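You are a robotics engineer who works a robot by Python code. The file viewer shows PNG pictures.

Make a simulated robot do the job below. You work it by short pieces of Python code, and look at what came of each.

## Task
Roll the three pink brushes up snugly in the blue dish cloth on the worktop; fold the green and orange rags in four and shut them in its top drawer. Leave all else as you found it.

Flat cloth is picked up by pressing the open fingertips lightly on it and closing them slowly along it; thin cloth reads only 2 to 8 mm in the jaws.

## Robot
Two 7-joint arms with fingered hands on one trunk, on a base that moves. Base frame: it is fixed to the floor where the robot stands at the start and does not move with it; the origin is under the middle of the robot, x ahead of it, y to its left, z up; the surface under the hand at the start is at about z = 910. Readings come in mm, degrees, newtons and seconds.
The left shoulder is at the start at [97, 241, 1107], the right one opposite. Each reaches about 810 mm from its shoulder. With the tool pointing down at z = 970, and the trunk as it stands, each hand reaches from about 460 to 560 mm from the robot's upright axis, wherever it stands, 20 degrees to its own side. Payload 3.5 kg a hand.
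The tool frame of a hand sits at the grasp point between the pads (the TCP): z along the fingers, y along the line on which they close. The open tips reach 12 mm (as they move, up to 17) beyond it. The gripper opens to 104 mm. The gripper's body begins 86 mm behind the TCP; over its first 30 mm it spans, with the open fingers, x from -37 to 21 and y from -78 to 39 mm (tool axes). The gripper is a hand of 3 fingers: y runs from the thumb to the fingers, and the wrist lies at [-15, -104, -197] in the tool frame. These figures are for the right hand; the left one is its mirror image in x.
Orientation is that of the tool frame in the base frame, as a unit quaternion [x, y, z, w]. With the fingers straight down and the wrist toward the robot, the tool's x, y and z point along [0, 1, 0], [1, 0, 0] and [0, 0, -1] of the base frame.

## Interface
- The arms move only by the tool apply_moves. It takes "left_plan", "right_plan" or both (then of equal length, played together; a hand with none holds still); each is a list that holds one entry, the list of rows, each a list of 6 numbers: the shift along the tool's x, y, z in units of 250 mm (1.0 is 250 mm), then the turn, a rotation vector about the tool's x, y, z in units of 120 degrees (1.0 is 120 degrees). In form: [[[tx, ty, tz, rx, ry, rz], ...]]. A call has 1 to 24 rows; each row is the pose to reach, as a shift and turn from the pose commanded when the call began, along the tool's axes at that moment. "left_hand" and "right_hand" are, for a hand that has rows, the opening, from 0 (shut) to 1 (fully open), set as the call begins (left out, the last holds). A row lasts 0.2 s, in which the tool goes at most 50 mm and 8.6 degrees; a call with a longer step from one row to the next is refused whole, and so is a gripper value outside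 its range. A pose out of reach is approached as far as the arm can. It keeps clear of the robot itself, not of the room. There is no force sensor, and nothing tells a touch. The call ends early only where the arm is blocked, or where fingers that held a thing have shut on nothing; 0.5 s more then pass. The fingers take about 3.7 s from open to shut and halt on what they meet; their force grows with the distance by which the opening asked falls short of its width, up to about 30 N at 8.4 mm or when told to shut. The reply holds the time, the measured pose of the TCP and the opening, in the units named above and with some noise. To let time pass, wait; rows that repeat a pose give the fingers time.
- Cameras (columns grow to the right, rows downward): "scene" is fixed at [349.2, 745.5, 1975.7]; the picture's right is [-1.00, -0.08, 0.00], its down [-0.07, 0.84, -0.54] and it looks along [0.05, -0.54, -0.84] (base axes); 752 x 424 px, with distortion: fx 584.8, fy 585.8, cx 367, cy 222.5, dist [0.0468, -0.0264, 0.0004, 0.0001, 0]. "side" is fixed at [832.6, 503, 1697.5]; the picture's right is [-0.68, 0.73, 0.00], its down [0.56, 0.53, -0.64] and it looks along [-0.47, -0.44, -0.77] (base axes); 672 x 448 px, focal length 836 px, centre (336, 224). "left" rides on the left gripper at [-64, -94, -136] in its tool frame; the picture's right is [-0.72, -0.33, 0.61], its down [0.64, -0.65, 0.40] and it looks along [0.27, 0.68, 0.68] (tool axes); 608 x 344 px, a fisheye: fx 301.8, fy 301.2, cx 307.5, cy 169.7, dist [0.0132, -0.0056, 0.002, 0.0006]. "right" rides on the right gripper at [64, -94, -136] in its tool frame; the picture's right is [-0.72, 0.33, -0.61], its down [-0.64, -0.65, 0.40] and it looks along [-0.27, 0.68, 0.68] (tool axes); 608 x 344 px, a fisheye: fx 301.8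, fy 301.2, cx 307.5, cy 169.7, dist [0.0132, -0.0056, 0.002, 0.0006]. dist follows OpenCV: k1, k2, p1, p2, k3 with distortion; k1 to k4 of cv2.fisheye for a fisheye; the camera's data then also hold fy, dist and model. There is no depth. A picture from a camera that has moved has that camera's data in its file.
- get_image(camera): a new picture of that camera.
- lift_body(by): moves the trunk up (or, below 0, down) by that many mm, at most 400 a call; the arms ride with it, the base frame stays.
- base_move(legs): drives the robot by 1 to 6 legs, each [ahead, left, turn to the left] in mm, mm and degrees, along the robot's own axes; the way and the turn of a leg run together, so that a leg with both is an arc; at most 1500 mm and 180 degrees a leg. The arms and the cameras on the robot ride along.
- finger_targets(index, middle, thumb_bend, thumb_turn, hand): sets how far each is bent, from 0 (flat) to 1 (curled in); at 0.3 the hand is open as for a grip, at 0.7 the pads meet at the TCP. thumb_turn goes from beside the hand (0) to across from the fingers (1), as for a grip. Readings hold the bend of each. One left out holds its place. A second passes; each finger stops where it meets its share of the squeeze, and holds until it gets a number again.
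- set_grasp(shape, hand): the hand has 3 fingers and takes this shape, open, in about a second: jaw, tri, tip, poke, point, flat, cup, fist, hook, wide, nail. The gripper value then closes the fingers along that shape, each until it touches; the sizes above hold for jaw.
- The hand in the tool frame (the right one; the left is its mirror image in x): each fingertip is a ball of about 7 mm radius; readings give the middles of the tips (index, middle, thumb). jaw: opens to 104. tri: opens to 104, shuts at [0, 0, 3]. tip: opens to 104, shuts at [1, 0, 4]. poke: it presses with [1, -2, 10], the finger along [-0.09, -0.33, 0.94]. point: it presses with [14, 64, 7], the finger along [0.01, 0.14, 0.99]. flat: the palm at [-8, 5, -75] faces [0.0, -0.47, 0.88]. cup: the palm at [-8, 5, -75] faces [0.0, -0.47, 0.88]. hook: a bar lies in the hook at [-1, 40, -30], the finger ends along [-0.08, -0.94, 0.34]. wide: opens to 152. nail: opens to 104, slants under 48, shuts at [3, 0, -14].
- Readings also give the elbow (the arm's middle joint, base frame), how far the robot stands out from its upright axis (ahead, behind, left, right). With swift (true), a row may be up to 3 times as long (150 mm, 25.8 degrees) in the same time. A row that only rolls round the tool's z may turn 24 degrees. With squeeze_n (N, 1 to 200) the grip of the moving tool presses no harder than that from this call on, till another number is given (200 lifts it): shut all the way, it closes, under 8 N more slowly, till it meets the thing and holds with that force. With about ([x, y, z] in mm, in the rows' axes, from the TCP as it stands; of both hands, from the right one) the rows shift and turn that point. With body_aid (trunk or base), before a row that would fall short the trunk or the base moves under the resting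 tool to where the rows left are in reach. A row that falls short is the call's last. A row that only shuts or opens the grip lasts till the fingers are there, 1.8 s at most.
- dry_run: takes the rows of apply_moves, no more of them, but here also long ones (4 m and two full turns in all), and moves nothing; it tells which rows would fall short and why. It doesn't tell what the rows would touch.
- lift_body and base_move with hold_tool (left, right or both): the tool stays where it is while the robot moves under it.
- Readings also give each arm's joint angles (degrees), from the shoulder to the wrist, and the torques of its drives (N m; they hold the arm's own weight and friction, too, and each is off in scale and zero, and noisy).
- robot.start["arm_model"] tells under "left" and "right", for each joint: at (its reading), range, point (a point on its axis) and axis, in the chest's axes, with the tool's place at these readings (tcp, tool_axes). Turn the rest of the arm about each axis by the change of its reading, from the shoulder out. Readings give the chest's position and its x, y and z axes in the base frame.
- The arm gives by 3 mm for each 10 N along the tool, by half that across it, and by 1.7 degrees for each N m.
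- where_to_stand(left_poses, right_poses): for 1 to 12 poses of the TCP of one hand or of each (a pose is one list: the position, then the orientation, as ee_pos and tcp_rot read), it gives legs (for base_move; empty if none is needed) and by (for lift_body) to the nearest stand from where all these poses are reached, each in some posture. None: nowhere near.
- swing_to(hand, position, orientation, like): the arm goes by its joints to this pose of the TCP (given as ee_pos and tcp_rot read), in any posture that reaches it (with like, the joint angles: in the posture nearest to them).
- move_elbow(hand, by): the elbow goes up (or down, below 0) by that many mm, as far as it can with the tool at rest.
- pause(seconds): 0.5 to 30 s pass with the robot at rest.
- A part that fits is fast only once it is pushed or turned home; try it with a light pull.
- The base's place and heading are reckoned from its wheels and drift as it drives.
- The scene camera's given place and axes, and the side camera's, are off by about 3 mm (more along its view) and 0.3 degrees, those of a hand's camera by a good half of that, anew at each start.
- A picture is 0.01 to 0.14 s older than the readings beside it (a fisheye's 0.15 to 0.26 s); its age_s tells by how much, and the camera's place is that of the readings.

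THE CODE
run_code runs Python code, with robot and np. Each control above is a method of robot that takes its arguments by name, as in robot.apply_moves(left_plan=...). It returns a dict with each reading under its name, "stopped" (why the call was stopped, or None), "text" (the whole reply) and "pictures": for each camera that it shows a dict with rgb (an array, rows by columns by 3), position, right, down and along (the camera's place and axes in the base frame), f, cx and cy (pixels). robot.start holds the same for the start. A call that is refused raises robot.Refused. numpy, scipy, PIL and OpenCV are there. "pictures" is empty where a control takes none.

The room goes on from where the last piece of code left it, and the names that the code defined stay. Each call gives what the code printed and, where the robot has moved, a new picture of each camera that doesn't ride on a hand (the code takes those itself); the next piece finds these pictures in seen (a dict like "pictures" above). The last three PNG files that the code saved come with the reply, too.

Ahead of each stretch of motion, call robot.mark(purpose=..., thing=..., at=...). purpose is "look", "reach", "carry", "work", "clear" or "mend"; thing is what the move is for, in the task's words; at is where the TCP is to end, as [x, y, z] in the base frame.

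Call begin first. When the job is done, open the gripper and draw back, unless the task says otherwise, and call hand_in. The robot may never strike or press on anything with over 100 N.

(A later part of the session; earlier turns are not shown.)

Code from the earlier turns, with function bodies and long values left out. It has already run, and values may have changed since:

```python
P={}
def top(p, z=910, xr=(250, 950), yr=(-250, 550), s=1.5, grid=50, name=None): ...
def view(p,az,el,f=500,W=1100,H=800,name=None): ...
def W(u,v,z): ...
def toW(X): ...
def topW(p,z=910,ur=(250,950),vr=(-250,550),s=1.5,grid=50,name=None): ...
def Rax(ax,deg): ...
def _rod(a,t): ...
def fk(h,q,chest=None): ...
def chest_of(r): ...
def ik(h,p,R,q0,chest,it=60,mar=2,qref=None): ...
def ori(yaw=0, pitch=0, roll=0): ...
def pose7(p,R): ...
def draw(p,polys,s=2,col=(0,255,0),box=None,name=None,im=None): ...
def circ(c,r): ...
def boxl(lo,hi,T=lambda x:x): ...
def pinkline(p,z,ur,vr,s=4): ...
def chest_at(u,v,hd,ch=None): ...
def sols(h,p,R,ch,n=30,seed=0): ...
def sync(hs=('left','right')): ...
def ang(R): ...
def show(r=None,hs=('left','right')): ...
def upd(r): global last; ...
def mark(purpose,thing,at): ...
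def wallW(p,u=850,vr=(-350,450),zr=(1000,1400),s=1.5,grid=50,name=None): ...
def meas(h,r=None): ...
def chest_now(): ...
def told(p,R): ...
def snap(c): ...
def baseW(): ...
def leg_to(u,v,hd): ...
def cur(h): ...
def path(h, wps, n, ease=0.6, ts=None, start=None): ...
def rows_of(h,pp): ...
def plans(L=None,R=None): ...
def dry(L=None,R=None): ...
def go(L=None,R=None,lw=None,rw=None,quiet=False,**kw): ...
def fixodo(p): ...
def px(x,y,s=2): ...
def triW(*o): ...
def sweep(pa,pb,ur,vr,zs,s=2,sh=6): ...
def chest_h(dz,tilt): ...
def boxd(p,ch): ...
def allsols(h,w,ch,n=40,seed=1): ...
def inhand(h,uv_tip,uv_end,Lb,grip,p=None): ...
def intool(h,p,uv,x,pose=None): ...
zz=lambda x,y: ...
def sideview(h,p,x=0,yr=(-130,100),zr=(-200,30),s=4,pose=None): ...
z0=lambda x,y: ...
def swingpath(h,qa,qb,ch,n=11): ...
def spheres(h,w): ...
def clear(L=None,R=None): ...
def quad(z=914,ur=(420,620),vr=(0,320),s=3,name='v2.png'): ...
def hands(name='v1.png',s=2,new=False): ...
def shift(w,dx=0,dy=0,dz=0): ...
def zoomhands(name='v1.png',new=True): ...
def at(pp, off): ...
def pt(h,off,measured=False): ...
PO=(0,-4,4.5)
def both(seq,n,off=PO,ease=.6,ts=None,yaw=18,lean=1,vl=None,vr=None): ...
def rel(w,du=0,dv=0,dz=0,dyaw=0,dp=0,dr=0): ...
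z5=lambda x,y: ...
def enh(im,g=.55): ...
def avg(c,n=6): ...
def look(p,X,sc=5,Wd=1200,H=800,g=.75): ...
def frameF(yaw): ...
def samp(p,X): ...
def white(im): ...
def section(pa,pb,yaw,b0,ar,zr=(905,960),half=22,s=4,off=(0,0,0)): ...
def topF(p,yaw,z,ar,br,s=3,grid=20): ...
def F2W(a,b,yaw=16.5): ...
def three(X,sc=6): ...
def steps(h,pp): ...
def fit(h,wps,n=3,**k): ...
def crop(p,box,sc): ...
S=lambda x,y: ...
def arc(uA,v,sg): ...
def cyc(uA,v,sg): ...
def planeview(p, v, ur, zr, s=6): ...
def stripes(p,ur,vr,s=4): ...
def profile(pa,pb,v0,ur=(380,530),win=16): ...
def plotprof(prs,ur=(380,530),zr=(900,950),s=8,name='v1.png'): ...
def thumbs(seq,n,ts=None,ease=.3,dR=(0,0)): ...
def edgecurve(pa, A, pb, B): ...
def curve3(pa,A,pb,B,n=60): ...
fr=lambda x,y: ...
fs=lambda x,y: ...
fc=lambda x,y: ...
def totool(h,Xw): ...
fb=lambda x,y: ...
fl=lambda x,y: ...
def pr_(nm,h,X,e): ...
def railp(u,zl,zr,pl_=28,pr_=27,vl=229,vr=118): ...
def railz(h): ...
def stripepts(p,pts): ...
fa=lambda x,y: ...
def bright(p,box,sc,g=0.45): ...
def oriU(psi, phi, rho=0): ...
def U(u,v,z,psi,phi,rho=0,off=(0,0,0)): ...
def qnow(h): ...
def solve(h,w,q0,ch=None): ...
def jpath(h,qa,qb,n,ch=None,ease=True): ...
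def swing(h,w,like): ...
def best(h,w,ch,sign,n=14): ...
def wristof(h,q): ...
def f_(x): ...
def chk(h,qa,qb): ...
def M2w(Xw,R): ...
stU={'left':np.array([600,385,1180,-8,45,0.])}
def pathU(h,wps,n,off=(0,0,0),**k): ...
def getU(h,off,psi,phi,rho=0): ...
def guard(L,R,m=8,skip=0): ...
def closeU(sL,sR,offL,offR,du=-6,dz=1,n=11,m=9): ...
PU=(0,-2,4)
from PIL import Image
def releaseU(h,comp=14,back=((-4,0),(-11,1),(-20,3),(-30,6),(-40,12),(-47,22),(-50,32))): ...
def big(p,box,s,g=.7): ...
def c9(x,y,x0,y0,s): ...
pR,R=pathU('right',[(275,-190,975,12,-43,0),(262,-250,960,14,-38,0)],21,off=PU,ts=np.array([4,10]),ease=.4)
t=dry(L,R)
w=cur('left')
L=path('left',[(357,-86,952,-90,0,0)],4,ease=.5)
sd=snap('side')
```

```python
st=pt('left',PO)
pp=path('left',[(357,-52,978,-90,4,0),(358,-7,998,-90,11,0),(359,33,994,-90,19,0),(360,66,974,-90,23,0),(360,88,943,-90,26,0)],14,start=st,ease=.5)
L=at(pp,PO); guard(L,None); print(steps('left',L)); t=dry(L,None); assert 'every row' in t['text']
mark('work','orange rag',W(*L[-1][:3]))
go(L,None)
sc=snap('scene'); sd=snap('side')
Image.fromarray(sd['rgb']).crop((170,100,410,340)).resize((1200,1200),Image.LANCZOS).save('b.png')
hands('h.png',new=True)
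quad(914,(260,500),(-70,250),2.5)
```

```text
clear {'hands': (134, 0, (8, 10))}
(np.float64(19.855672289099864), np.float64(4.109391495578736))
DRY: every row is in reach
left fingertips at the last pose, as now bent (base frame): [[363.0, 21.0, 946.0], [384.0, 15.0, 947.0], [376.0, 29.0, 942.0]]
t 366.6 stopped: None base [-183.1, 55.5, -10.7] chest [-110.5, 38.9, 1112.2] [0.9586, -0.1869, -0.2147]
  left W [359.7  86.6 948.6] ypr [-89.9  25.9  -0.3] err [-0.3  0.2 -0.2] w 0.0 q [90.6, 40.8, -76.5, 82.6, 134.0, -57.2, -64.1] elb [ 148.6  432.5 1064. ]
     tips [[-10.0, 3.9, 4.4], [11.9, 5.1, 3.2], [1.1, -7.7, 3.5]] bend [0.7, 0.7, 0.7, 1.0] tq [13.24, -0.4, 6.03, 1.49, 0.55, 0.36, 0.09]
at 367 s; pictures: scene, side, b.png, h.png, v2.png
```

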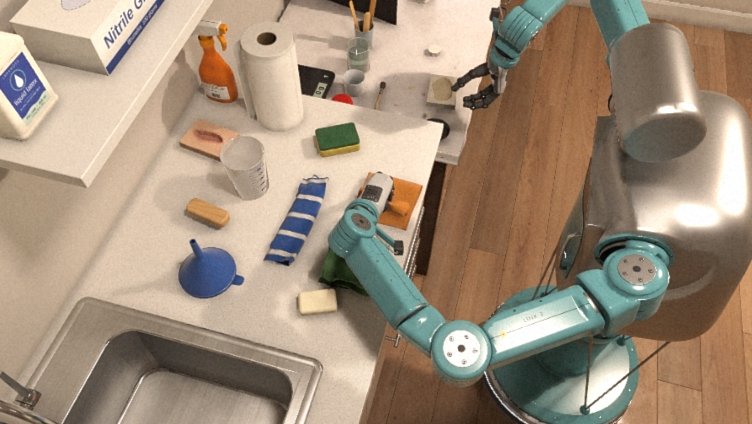

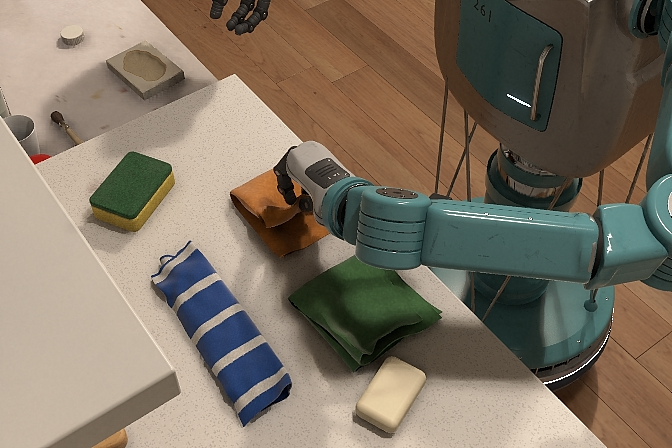

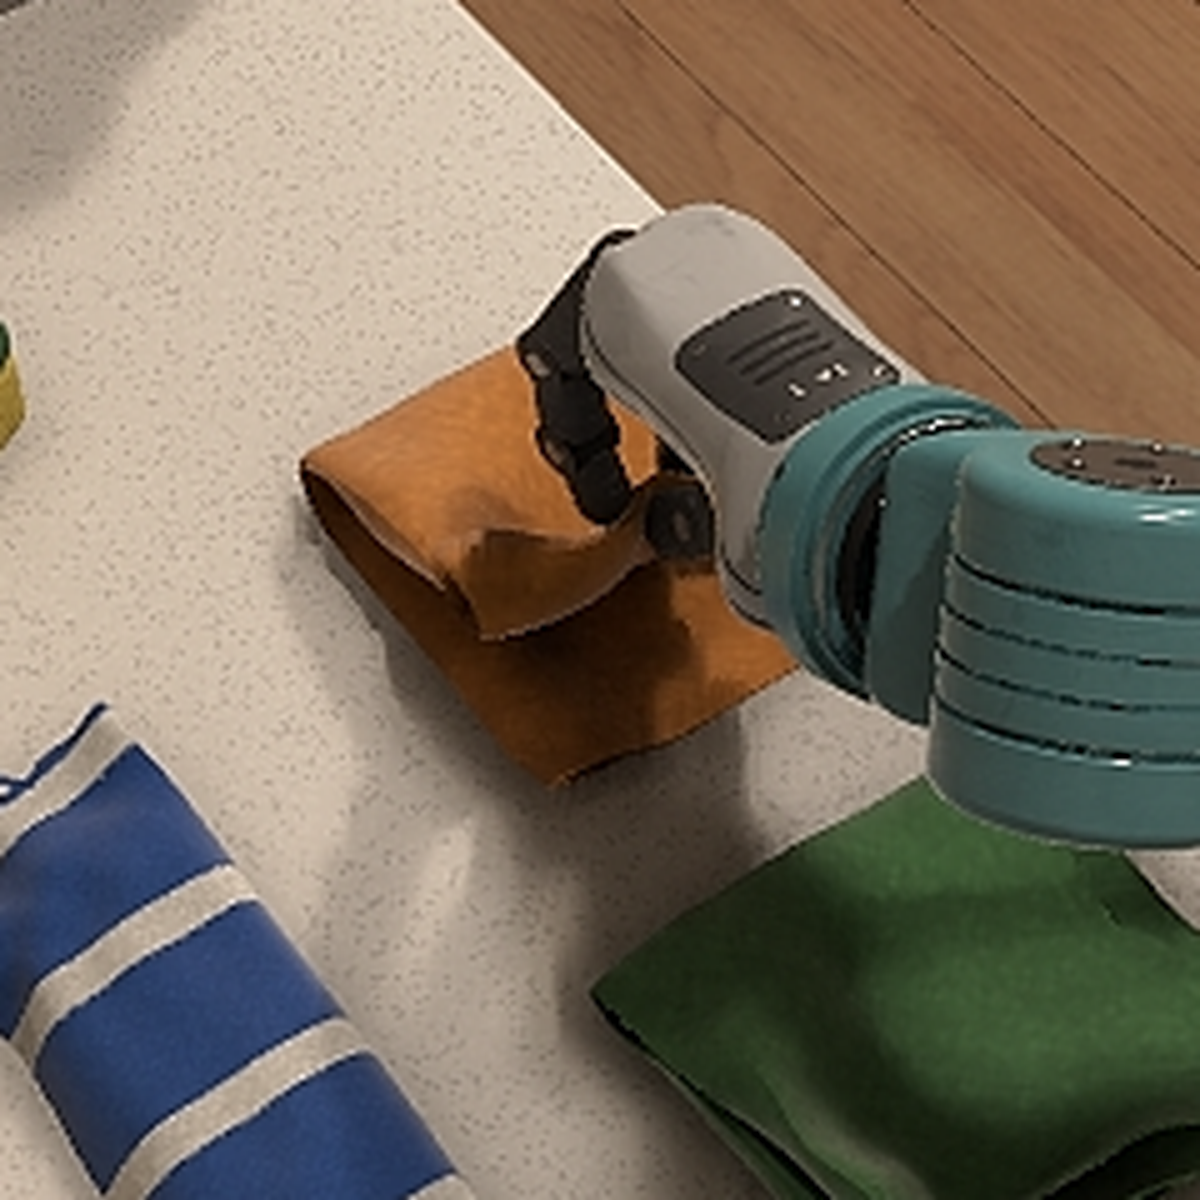

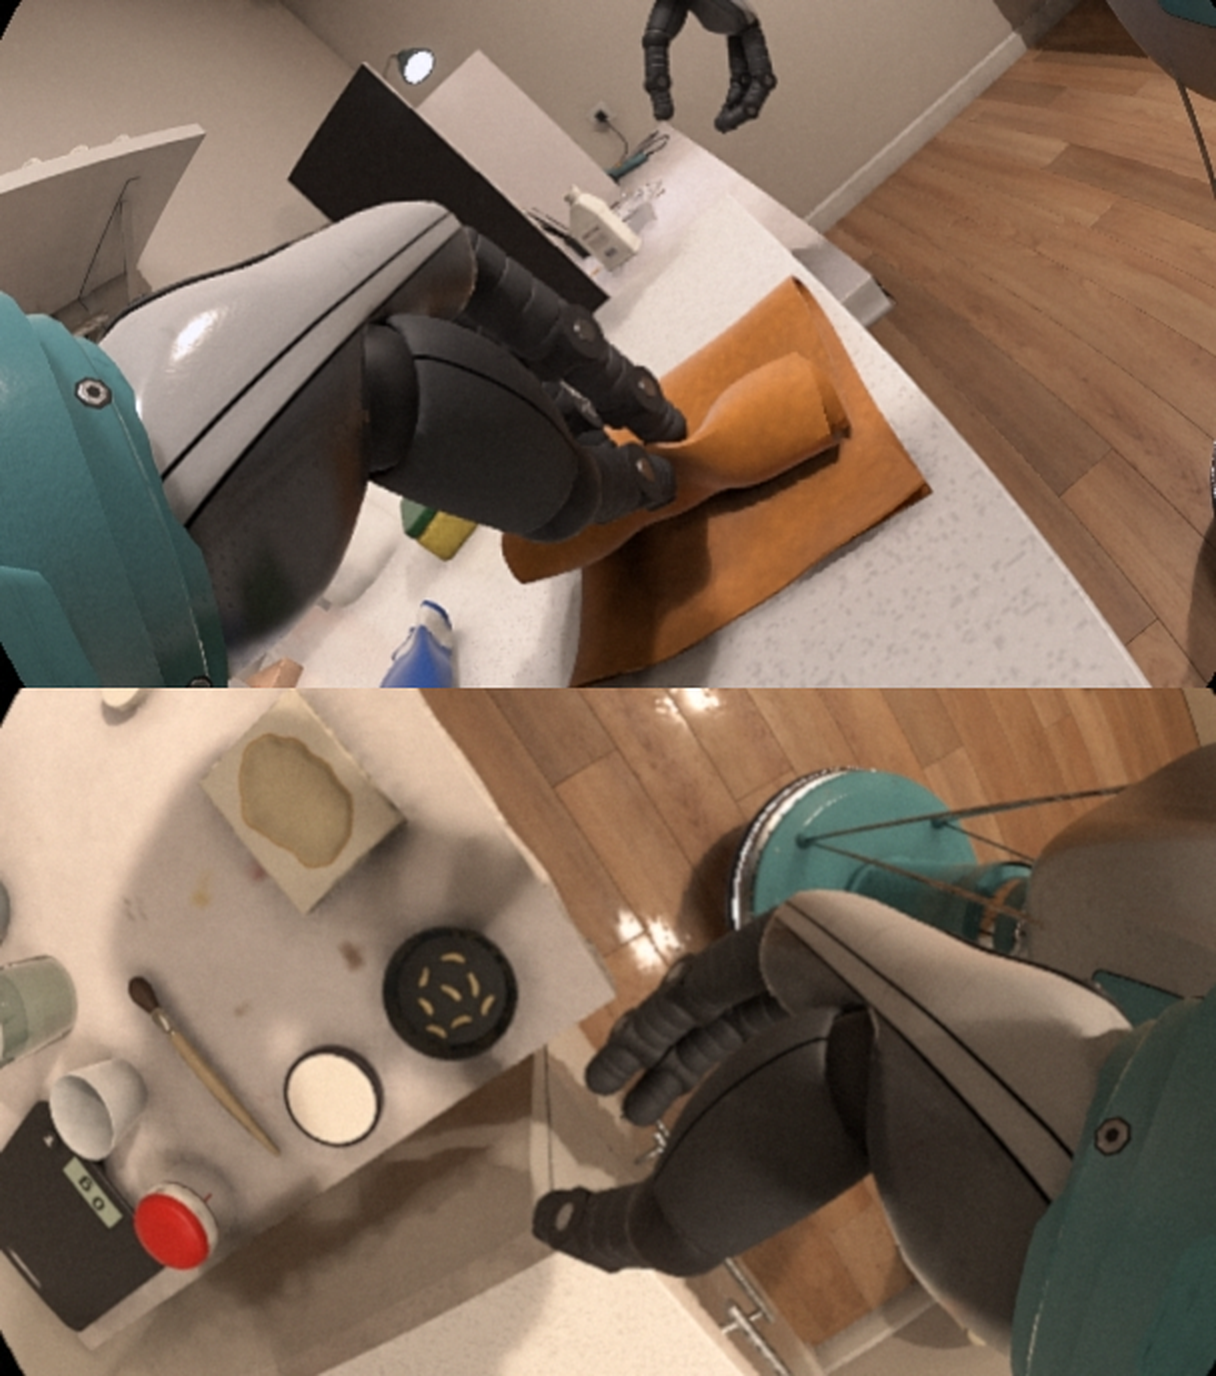

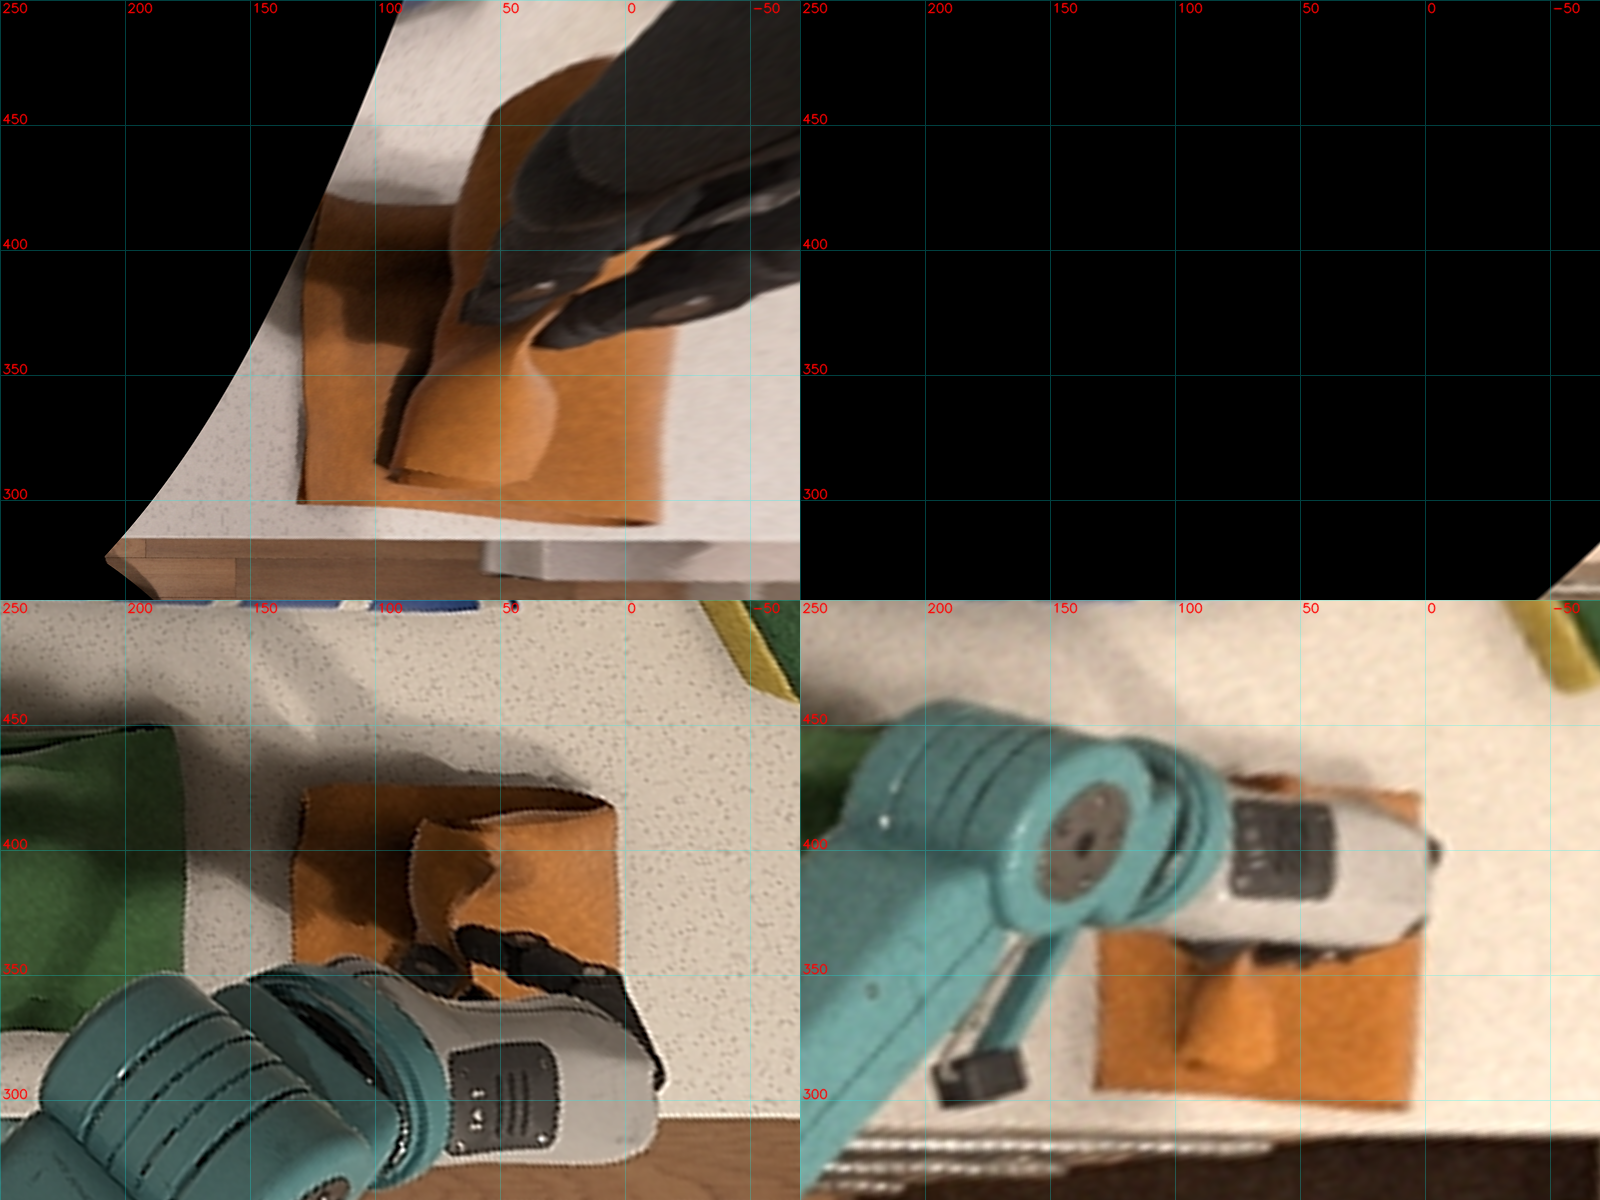

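```python
L=np.array([rel(cur('left'),dv=d,du=-d*.3) for d in (2.5,5)]); go(L,None,quiet=True)
w=cur('left')
L=[shift(w,0,-d,0) for d in (1.5,4.5,8,11)]
L+=[rel(L[-1],dv=dv,dz=dz,dp=dp) for dv,dz,dp in [(6,1,-1),(15,4,-3),(25,10,-5),(33,20,-7),(38,35,-10),(40,55,-14),(40,72,-18),(40,82,-20)]]
L=np.array(L); guard(L,None)
mark('clear','orange rag',W(*L[-1][:3]))
go(L,None,lw=20)
sc=snap('scene'); sd=snap('side')
Image.fromarray(sd['rgb']).crop((170,100,410,340)).resize((1200,1200),Image.LANCZOS).save('b.png')
hands('h.png',new=True)
quad(914,(260,500),(-70,250),2.5)
```

```text
clear {'hands': (305, 0, (9, 10))}
t 370.2 stopped: None base [-183.1, 55.5, -10.7] chest [-110.8, 38.9, 1112.8] [0.9588, -0.1869, -0.2141]
  left W [ 358.7  141.6 1025.9] ypr [-89.9   6.   -0.2] err [ 0.2  0.3 -0.1] w 20.1 q [109.0, 39.6, -80.9, 79.3, 125.1, -75.4, -49.4] elb [ 153.6  427.4 1142. ]
     tips [[-6.0, 16.8, 4.3], [10.8, 17.1, 4.1], [0.3, -17.9, 2.8]] bend [0.62, 0.62, 0.62, 1.0] tq [14.03, -2.29, 6.08, 0.25, 0.46, 0.29, 0.06]
at 370 s; pictures: scene, side, b.png, h.png, v2.png
```

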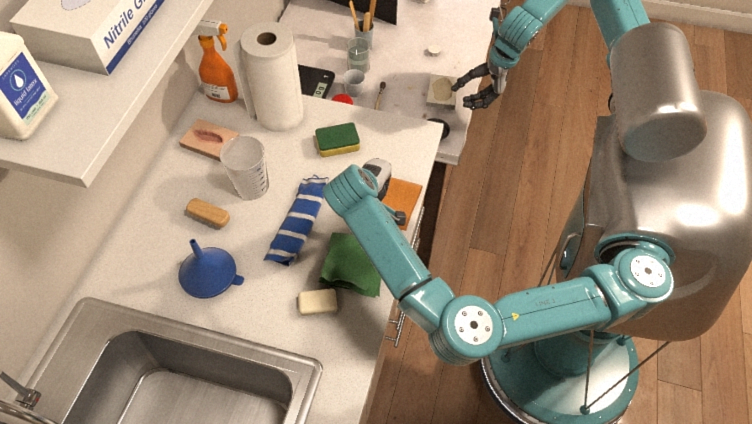

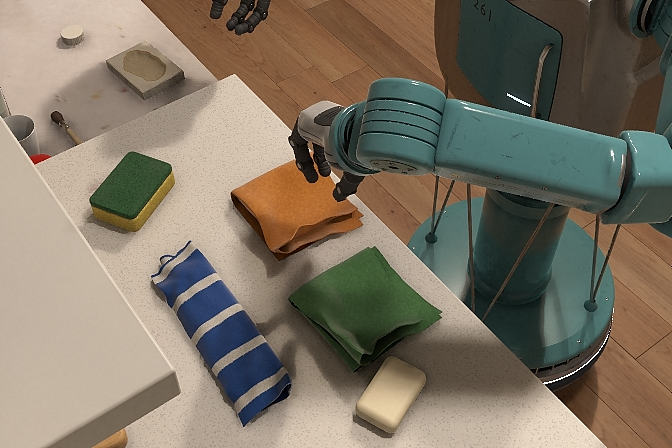

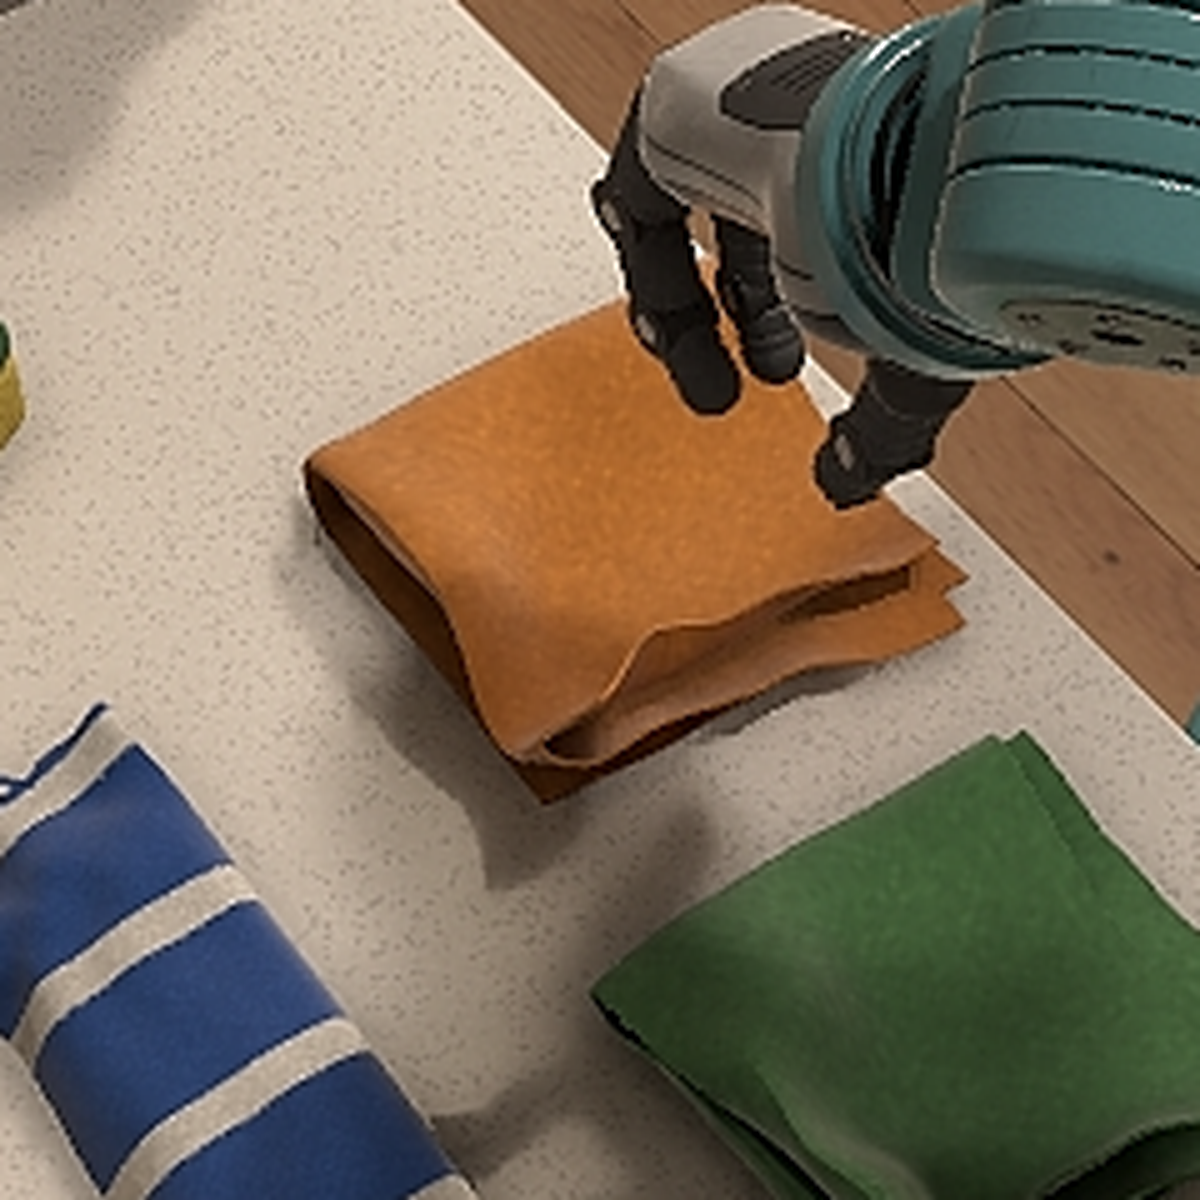

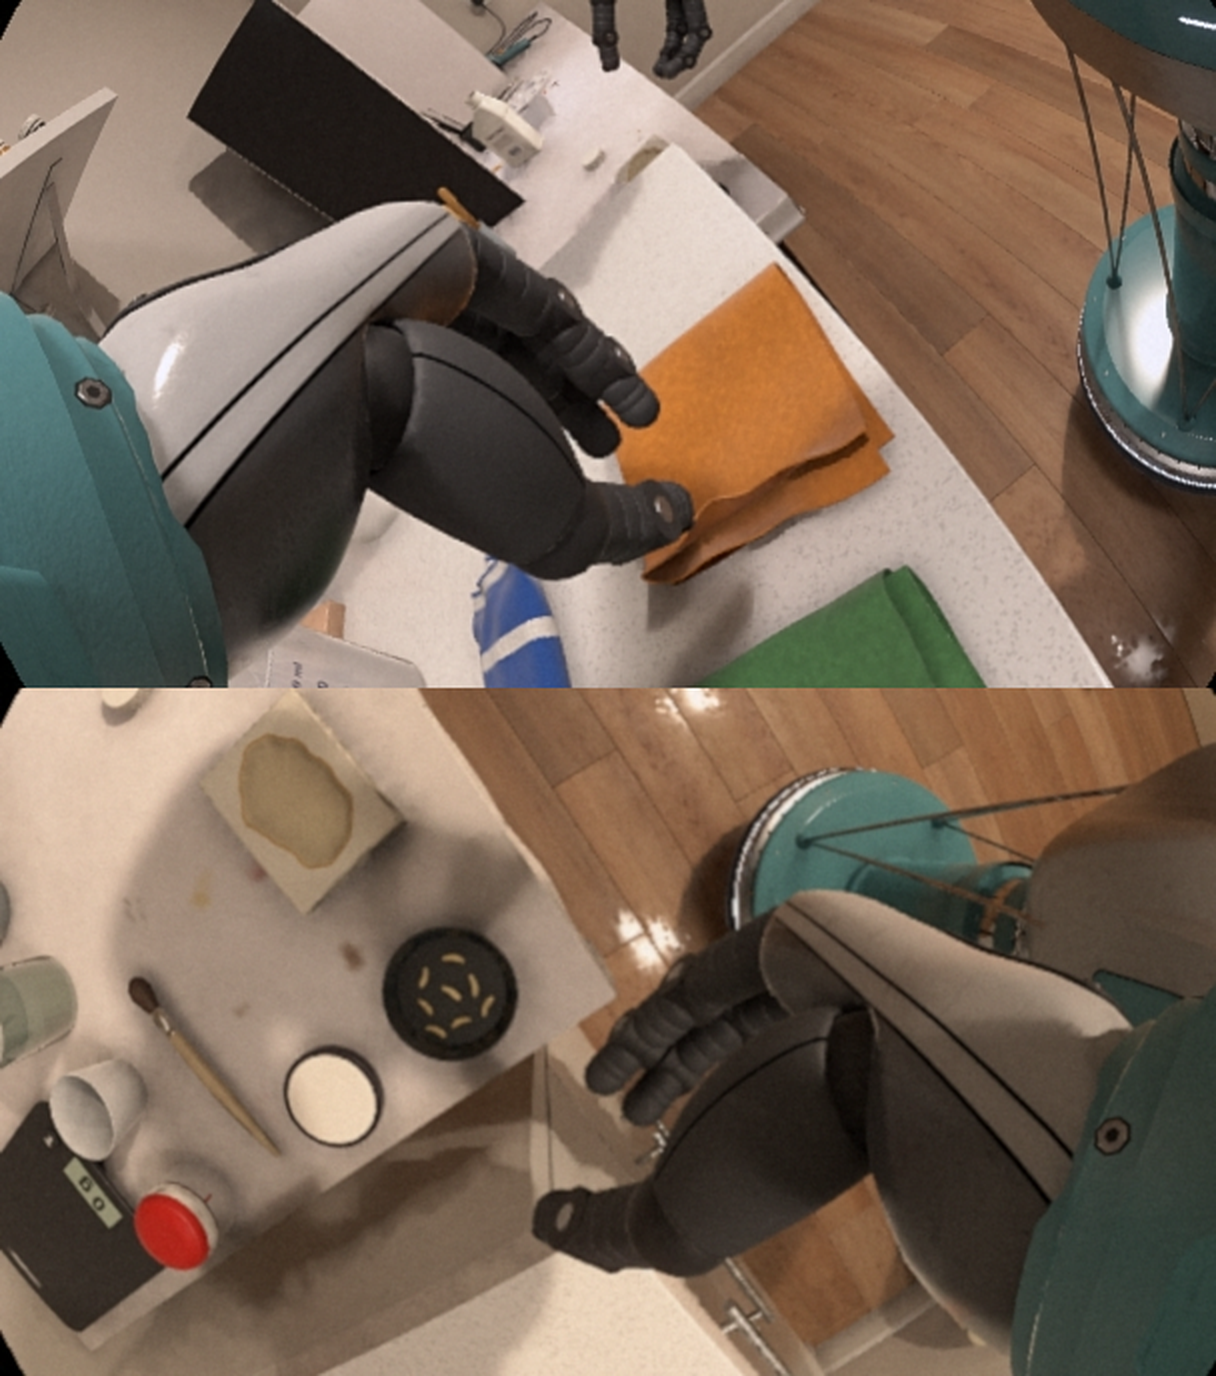

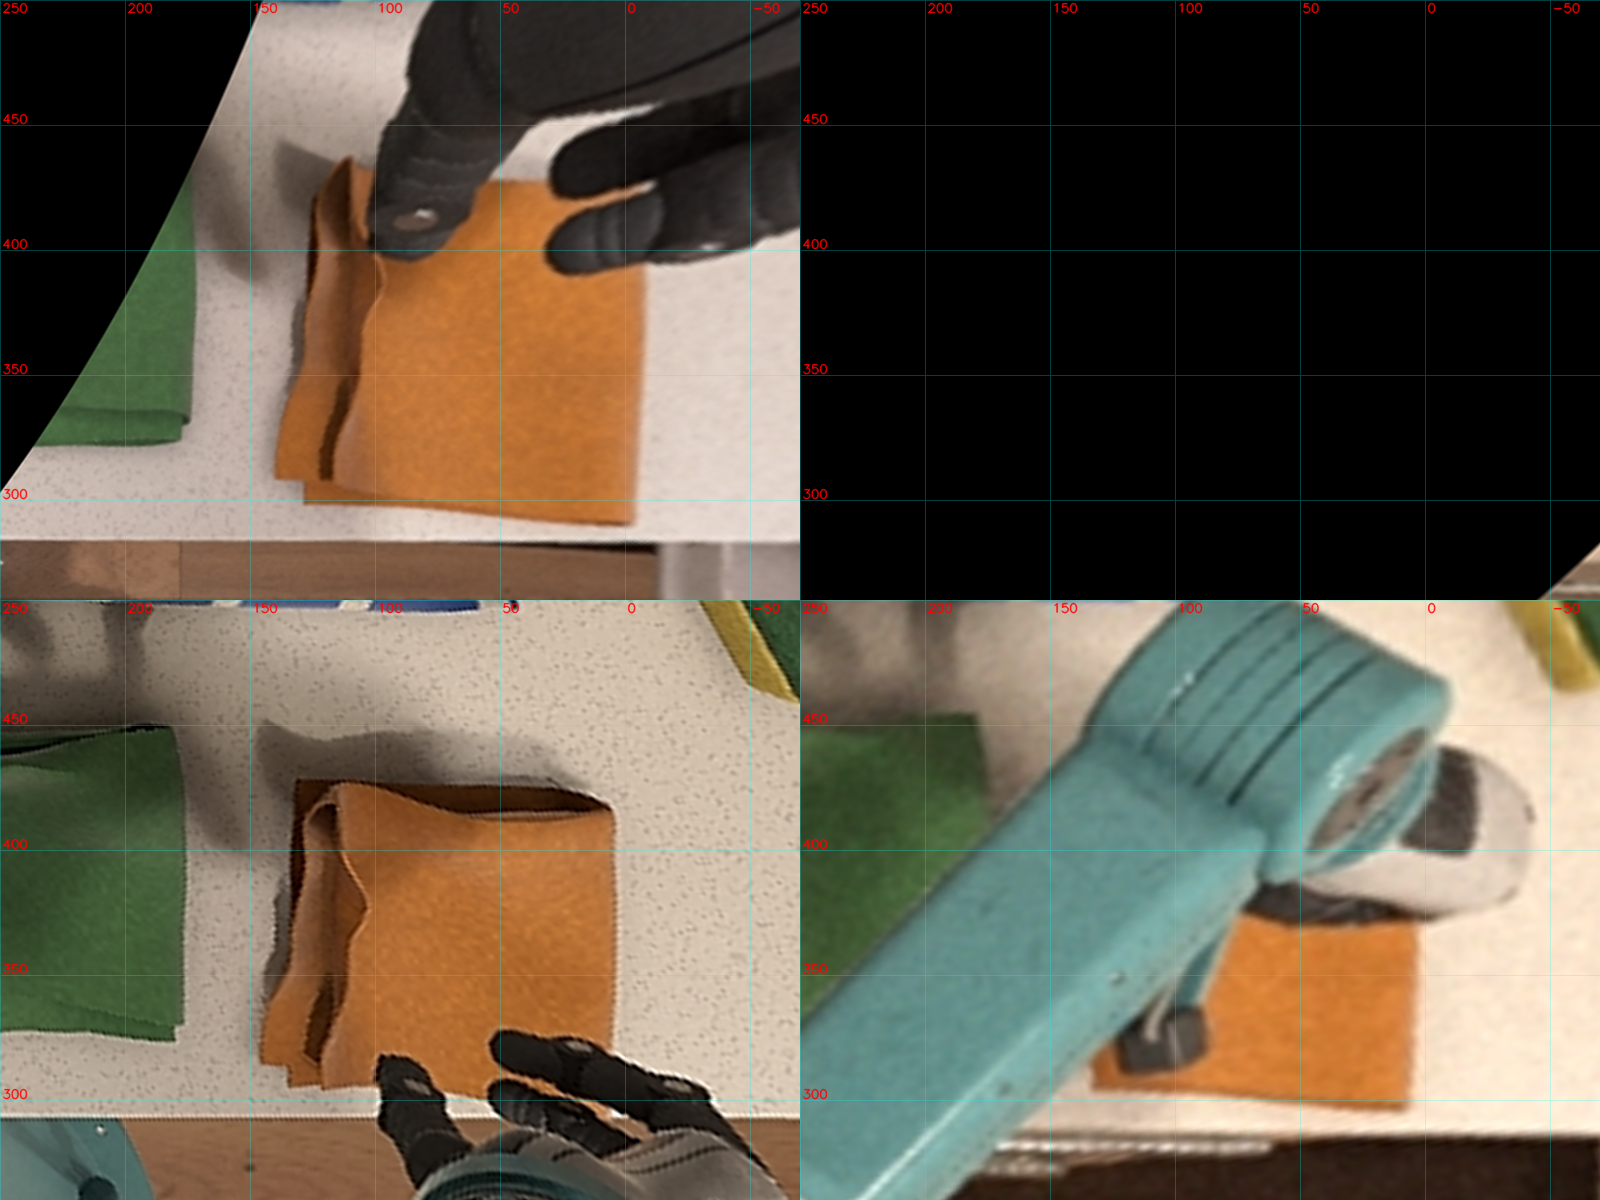

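```python
BAR=(0,0,-6)
def relpose(w,stand):
    # the pose that stands to the present base as w does to a base at `stand`
    b=baseW(); Rz=Rax([0,0,1],b[2]-stand[2])
    p=Rz@(np.array(w[:3])-np.array([stand[0],stand[1],0]))+np.array([b[0],b[1],0])
    return np.r_[p,w[3]+b[2]-stand[2],w[4],w[5]]
Lp=[(357,20,950,-90,0,0),(357,20,921,-90,0,0),(357,20,1070,-90,0,0),(197,120,1050,-90,0,0),(197,120,880,-90,0,0),(197,10,770,-90,-10,0),(197,100,1000,-90,0,0),(387,195,950,-90,0,0),(387,195,921,-90,0,0),(387,195,1070,-90,0,0),(197,270,1050,-90,0,0),(197,270,880,-90,0,0),(197,165,770,-90,-10,0)]
for stand in [(-280,0,-12),(-300,20,-15),(-320,40,-20),(-300,60,-10),(-300,100,-15),(-320,100,-22)]:
    ch=chest_at(*stand); print(stand)
    q=qnow('left'); Q=[];E=[]
    for w in Lp: q,e=solve('left',w,q,ch); Q.append(q);E.append(e)
    Q=np.array(Q); print(' L err',np.round(max(E),1),'min',Q.min(0).round(),'max',Q.max(0).round())
    q=qnow('right'); Q=[];E=[]
    Rp=[U(230,80,830,5,-30,off=BAR),U(285,80,806,5,-30,off=BAR),U(175,80,806,5,-36,off=BAR),U(65,80,806,5,-42,off=BAR)]
    for w in Rp: q,e=solve('right',w,q,ch); Q.append(q);E.append(e)
    Q=np.array(Q); print(' R err',np.round(max(E),1),'min',Q.min(0).round(),'max',Q.max(0).round())
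    R=np.array([relpose(w,stand) for w in Rp]); L=np.array([relpose((300,300,1050,-90,0,0),stand)]*4)
    t=robot.dry_run(**plans(L,R)); print('  ',t['text'].split('\n')[0][:330])
```

```text
(-280, 0, -12)
 L err 0.0 min [  94.   28. -108.   39.   84.  -98.  -74.] max [122.  88. -82. 118. 128. -47. -13.]
 R err 17.9 min [  67.  -21. -105.   59.   43. -107. -116.] max [ 99. -18. -84.  98.  67. -73. -89.]
   right hand would fall short: row 2 (row 2: joint 2 at its end (1 is at the shoulder); short by 18.0 mm and 0.0 degrees; another posture of the arm reaches the last pose; with body_aid the robot looks for a place from which the rows are in reach)
(-300, 20, -15)
 L err 0.0 min [  94.   28. -109.   32.   86.  -99.  -74.] max [122.  89. -82. 116. 127. -47. -14.]
 R err 34.3 min [  87.  -21.  -99.   56.   60.  -89. -114.] max [ 93. -18. -98.  97.  64. -69. -83.]
   right hand would fall short: row 2, 3 (row 2: joint 2 at its end (1 is at the shoulder); short by 40.0 mm and 0.0 degrees; another posture of the arm reaches the last pose; with body_aid the robot looks for a place from which the rows are in reach)
(-320, 40, -20)
 L err 0.0 min [  94.   31. -112.   30.   87.  -99.  -74.] max [124.  93. -83. 115. 126. -45. -14.]
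 R err 67.7 min [  77.  -21.  -98.   52.   53.  -96. -119.] max [ 91. -19. -90.  93.  61. -65. -96.]
   right hand would fall short: row 1, 2, 3 (row 1: joint 2 at its end (1 is at the shoulder); short by 16.0 mm and 0.0 degrees; another posture of the arm reaches the last pose; with body_aid the robot looks for a place from which the rows are in reach)
(-300, 60, -10)
 L err 2.9 min [  92.    6. -103.   11.   89. -100.  -77.] max [118.  75. -80. 110. 126. -48. -15.]
 R err 0.0 min [ 101.  -13. -112.   68.   71.  -73. -105.] max [ 106.   -9. -110.  110.   74.  -61.  -71.]
   every row is in reach
(-300, 100, -15)
 L err 0.0 min [  95.   13. -106.   35.   86.  -92.  -66.] max [121.  80. -84. 114. 125. -46.  -8.]
 R err 0.0 min [ 101.  -13. -112.   68.   71.  -71. -110.] max [ 106.   -8. -111.  113.   74.  -59.  -75.]
   every row is in reach
(-320, 100, -22)
 L err 0.0 min [  95.   25. -110.   40.   85.  -93.  -67.] max [124.  90. -85. 116. 124. -44.  -8.]
 R err 23.3 min [  89.  -21. -110.   51.   62.  -86. -126.] max [104. -10. -97. 102.  75. -62. -93.]
   right hand would fall short: row 2 (row 2: joint 2 at its end (1 is at the shoulder); short by 20.0 mm and 0.0 degrees; another posture of the arm reaches the last pose; with body_aid the robot looks for a place from which the rows are in reach)
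at 370 s; pictures: scene, side
```

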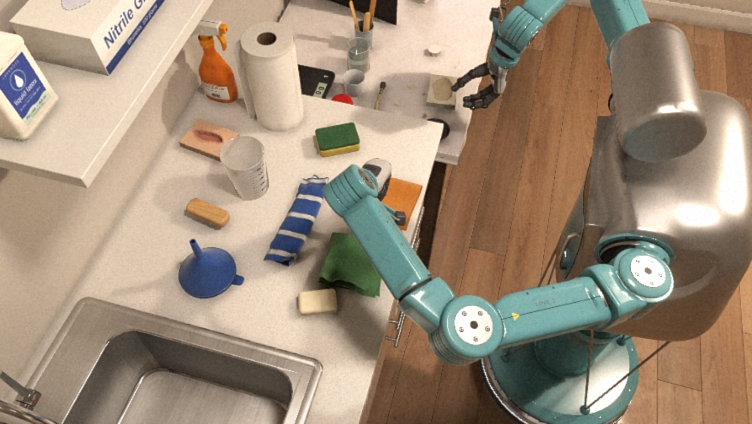

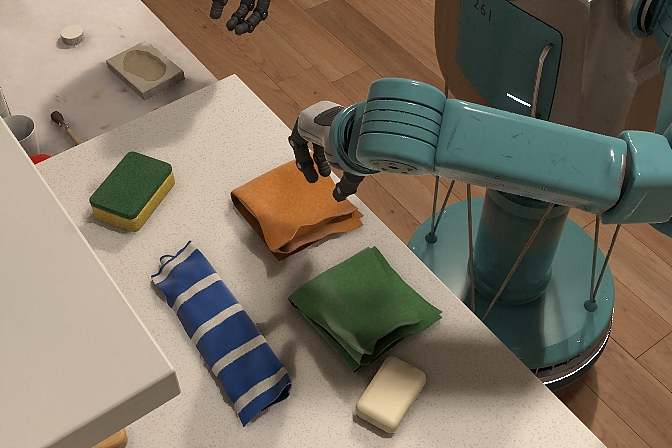

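```python
for stand in [(-300,130,-16),(-300,160,-18),(-315,160,-20),(-290,160,-15),(-300,200,-20)]:
    ch=chest_at(*stand); print(stand)
    q=qnow('left'); Q=[];E=[]
    for w in Lp: q,e=solve('left',w,q,ch); Q.append(q);E.append(e)
    Q=np.array(Q); print(' L err',np.round(max(E),1),'min',Q.min(0).round(),'max',Q.max(0).round())
    for pe in (-30,-38):
        q=qnow('right'); Q=[];E=[]
        Rp=[U(230,85,830,0,-30,off=BAR),U(285,85,806,0,-30,off=BAR),U(175,85,806,0,(pe-30)/2,off=BAR),U(55,85,806,0,pe,off=BAR)]
        for w in Rp: q,e=solve('right',w,q,ch); Q.append(q);E.append(e)
        Q=np.array(Q); print(' R err',np.round(max(E),1),'min',Q.min(0).round(),'max',Q.max(0).round())
        R=np.array([relpose(w,stand) for w in Rp]); L=np.array([relpose((300,300,1050,-90,0,0),stand)]*4)
        t=robot.dry_run(**plans(L,R)); print('  ',pe,t['text'].split('\n')[0][:200])
```

```text
(-300, 130, -16)
 L err 0.0 min [  96.    8. -106.   29.   87.  -90.  -63.] max [121.  77. -84. 116. 124. -46.  -7.]
 R err 0.0 min [ 101.  -12. -116.   68.   57.  -78. -106.] max [ 106.   -7. -111.  122.   73.  -61.  -57.]
   -30 right hand would fall short: row 4 (row 4: the arm would meet the robot's body; short by 10.0 mm and 0.0 degrees; the last pose is in reach with the trunk moved by 50.0 mm; with body_aid the robot loo
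 R err 0.0 min [ 101.  -12. -113.   68.   67.  -74. -106.] max [ 106.   -6. -111.  118.   73.  -61.  -65.]
   -38 every row is in reach
(-300, 160, -18)
 L err 0.0 min [  96.    5. -106.   24.   86.  -88.  -59.] max [122.  76. -85. 118. 122. -45.  -5.]
 R err 0.0 min [ 101.  -10. -117.   70.   55.  -77. -109.] max [ 107.   -4. -112.  125.   73.  -59.  -59.]
   -30 right hand would fall short: row 4 (row 4: the arm would meet the robot's body; short by 5.0 mm and 0.0 degrees; the last pose is in reach with the trunk moved by 50.0 mm; with body_aid the robot look
 R err 0.0 min [ 101.  -10. -114.   70.   66.  -73. -109.] max [ 107.   -3. -112.  121.   73.  -59.  -68.]
   -38 every row is in reach
(-315, 160, -20)
 L err 0.9 min [  94.    2. -103.   11.   86.  -91.  -61.] max [119.  78. -81. 116. 122. -47.  -7.]
 R err 0.0 min [  99.  -15. -117.   61.   57.  -74. -116.] max [ 107.   -6. -111.  121.   76.  -59.  -63.]
   -30 every row is in reach
 R err 0.0 min [  99.  -15. -113.   61.   67.  -71. -116.] max [ 107.   -4. -111.  117.   76.  -59.  -73.]
   -38 every row is in reach
(-290, 160, -15)
 L err 0.4 min [  93.   -5. -102.   11.   84.  -88.  -58.] max [118.  72. -81. 118. 122. -48.  -5.]
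 R err 0.0 min [ 103.   -5. -117.   78.   54.  -80. -102.] max [ 107.    0. -112.  129.   71.  -60.  -55.]
   -30 right hand would fall short: row 4 (row 4: the arm would meet the robot's body; short by 15.0 mm and 0.0 degrees; the last pose is in reach with the trunk moved by 50.0 mm; with body_aid the robot loo
 R err 0.0 min [ 103.   -5. -114.   78.   64.  -75. -102.] max [ 107.    1. -112.  126.   71.  -60.  -63.]
   -38 every row is in reach
(-300, 200, -20)
 L err 3.8 min [  96.   -1. -107.   15.   83.  -85.  -55.] max [123.  73. -85. 120. 121. -45.  -4.]
 R err 0.0 min [ 102.   -6. -118.   72.   52.  -75. -112.] max [ 107.    2. -112.  129.   73.  -58.  -63.]
   -30 every row is in reach
 R err 0.0 min [ 102.   -6. -115.   72.   64.  -71. -112.] max [ 107.    3. -112.  125.   73.  -58.  -72.]
   -38 every row is in reach
at 370 s; pictures: scene, side
```

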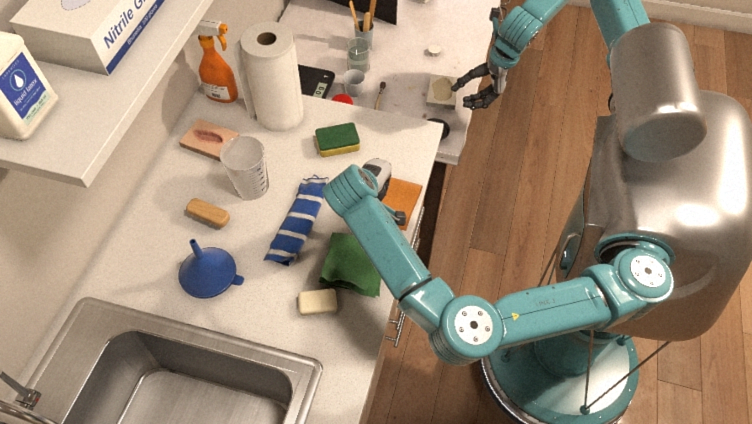

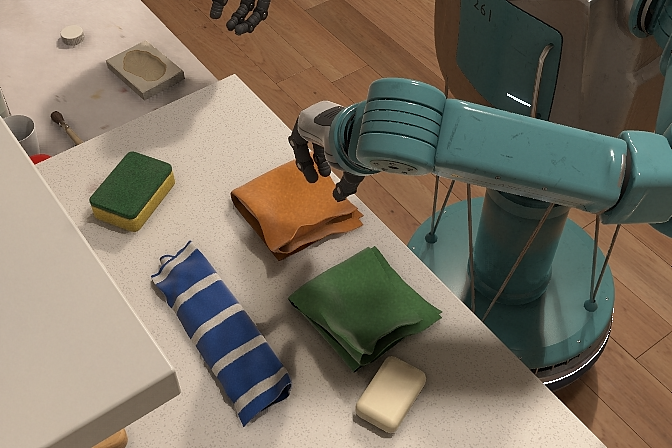

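```python
mark('reach','top drawer',W(285,85,806))
leg=leg_to(-295,130,-16); print(leg)
upd(robot.base_move(legs=[leg])); sync(); show(); print(baseW())
hands('h.png',new=True)
quad(910,(240,480),(-60,340),2)
```

```text
[-117.8, 101.9, -16.1]
t 371.8 stopped: None base [-265.4, 192.4, -26.8] chest [-196.6, 154.5, 1112.8] [0.8718, -0.4407, -0.2138]
  left W [ 270.2  104.  1026.1] ypr [-105.7    6.1   -0.1] err [0. 0. 0.] w 20.1 q [109.0, 39.6, -80.8, 79.3, 125.1, -75.3, -49.4] elb [ 149.   435.6 1142. ]
     tips [[-6.0, 16.8, 4.3], [10.8, 17.1, 4.1], [0.3, -17.9, 2.8]] bend [0.62, 0.62, 0.62, 1.0] tq [13.79, -1.97, 5.77, 0.11, 0.46, 0.35, 0.02]
  right W [  66.6 -246.1  960.8] ypr [177.8 -52.1  -0.1] err [0. 0. 0.] w 33.9 q [132.8, 67.7, -110.8, 135.7, 91.2, -78.2, -126.8] elb [-223.2 -415.2 1170. ]
     tips [[5.7, 24.6, 4.3], [-11.6, 24.5, 5.0], [0.1, -25.7, 3.4]] bend [0.56, 0.56, 0.57, 1.0] tq [8.21, -3.63, 5.02, -0.31, -0.17, 0.11, 0.04]
[-299.3  132.3  -16. ]
at 372 s; pictures: scene, side, h.png, v2.png
```

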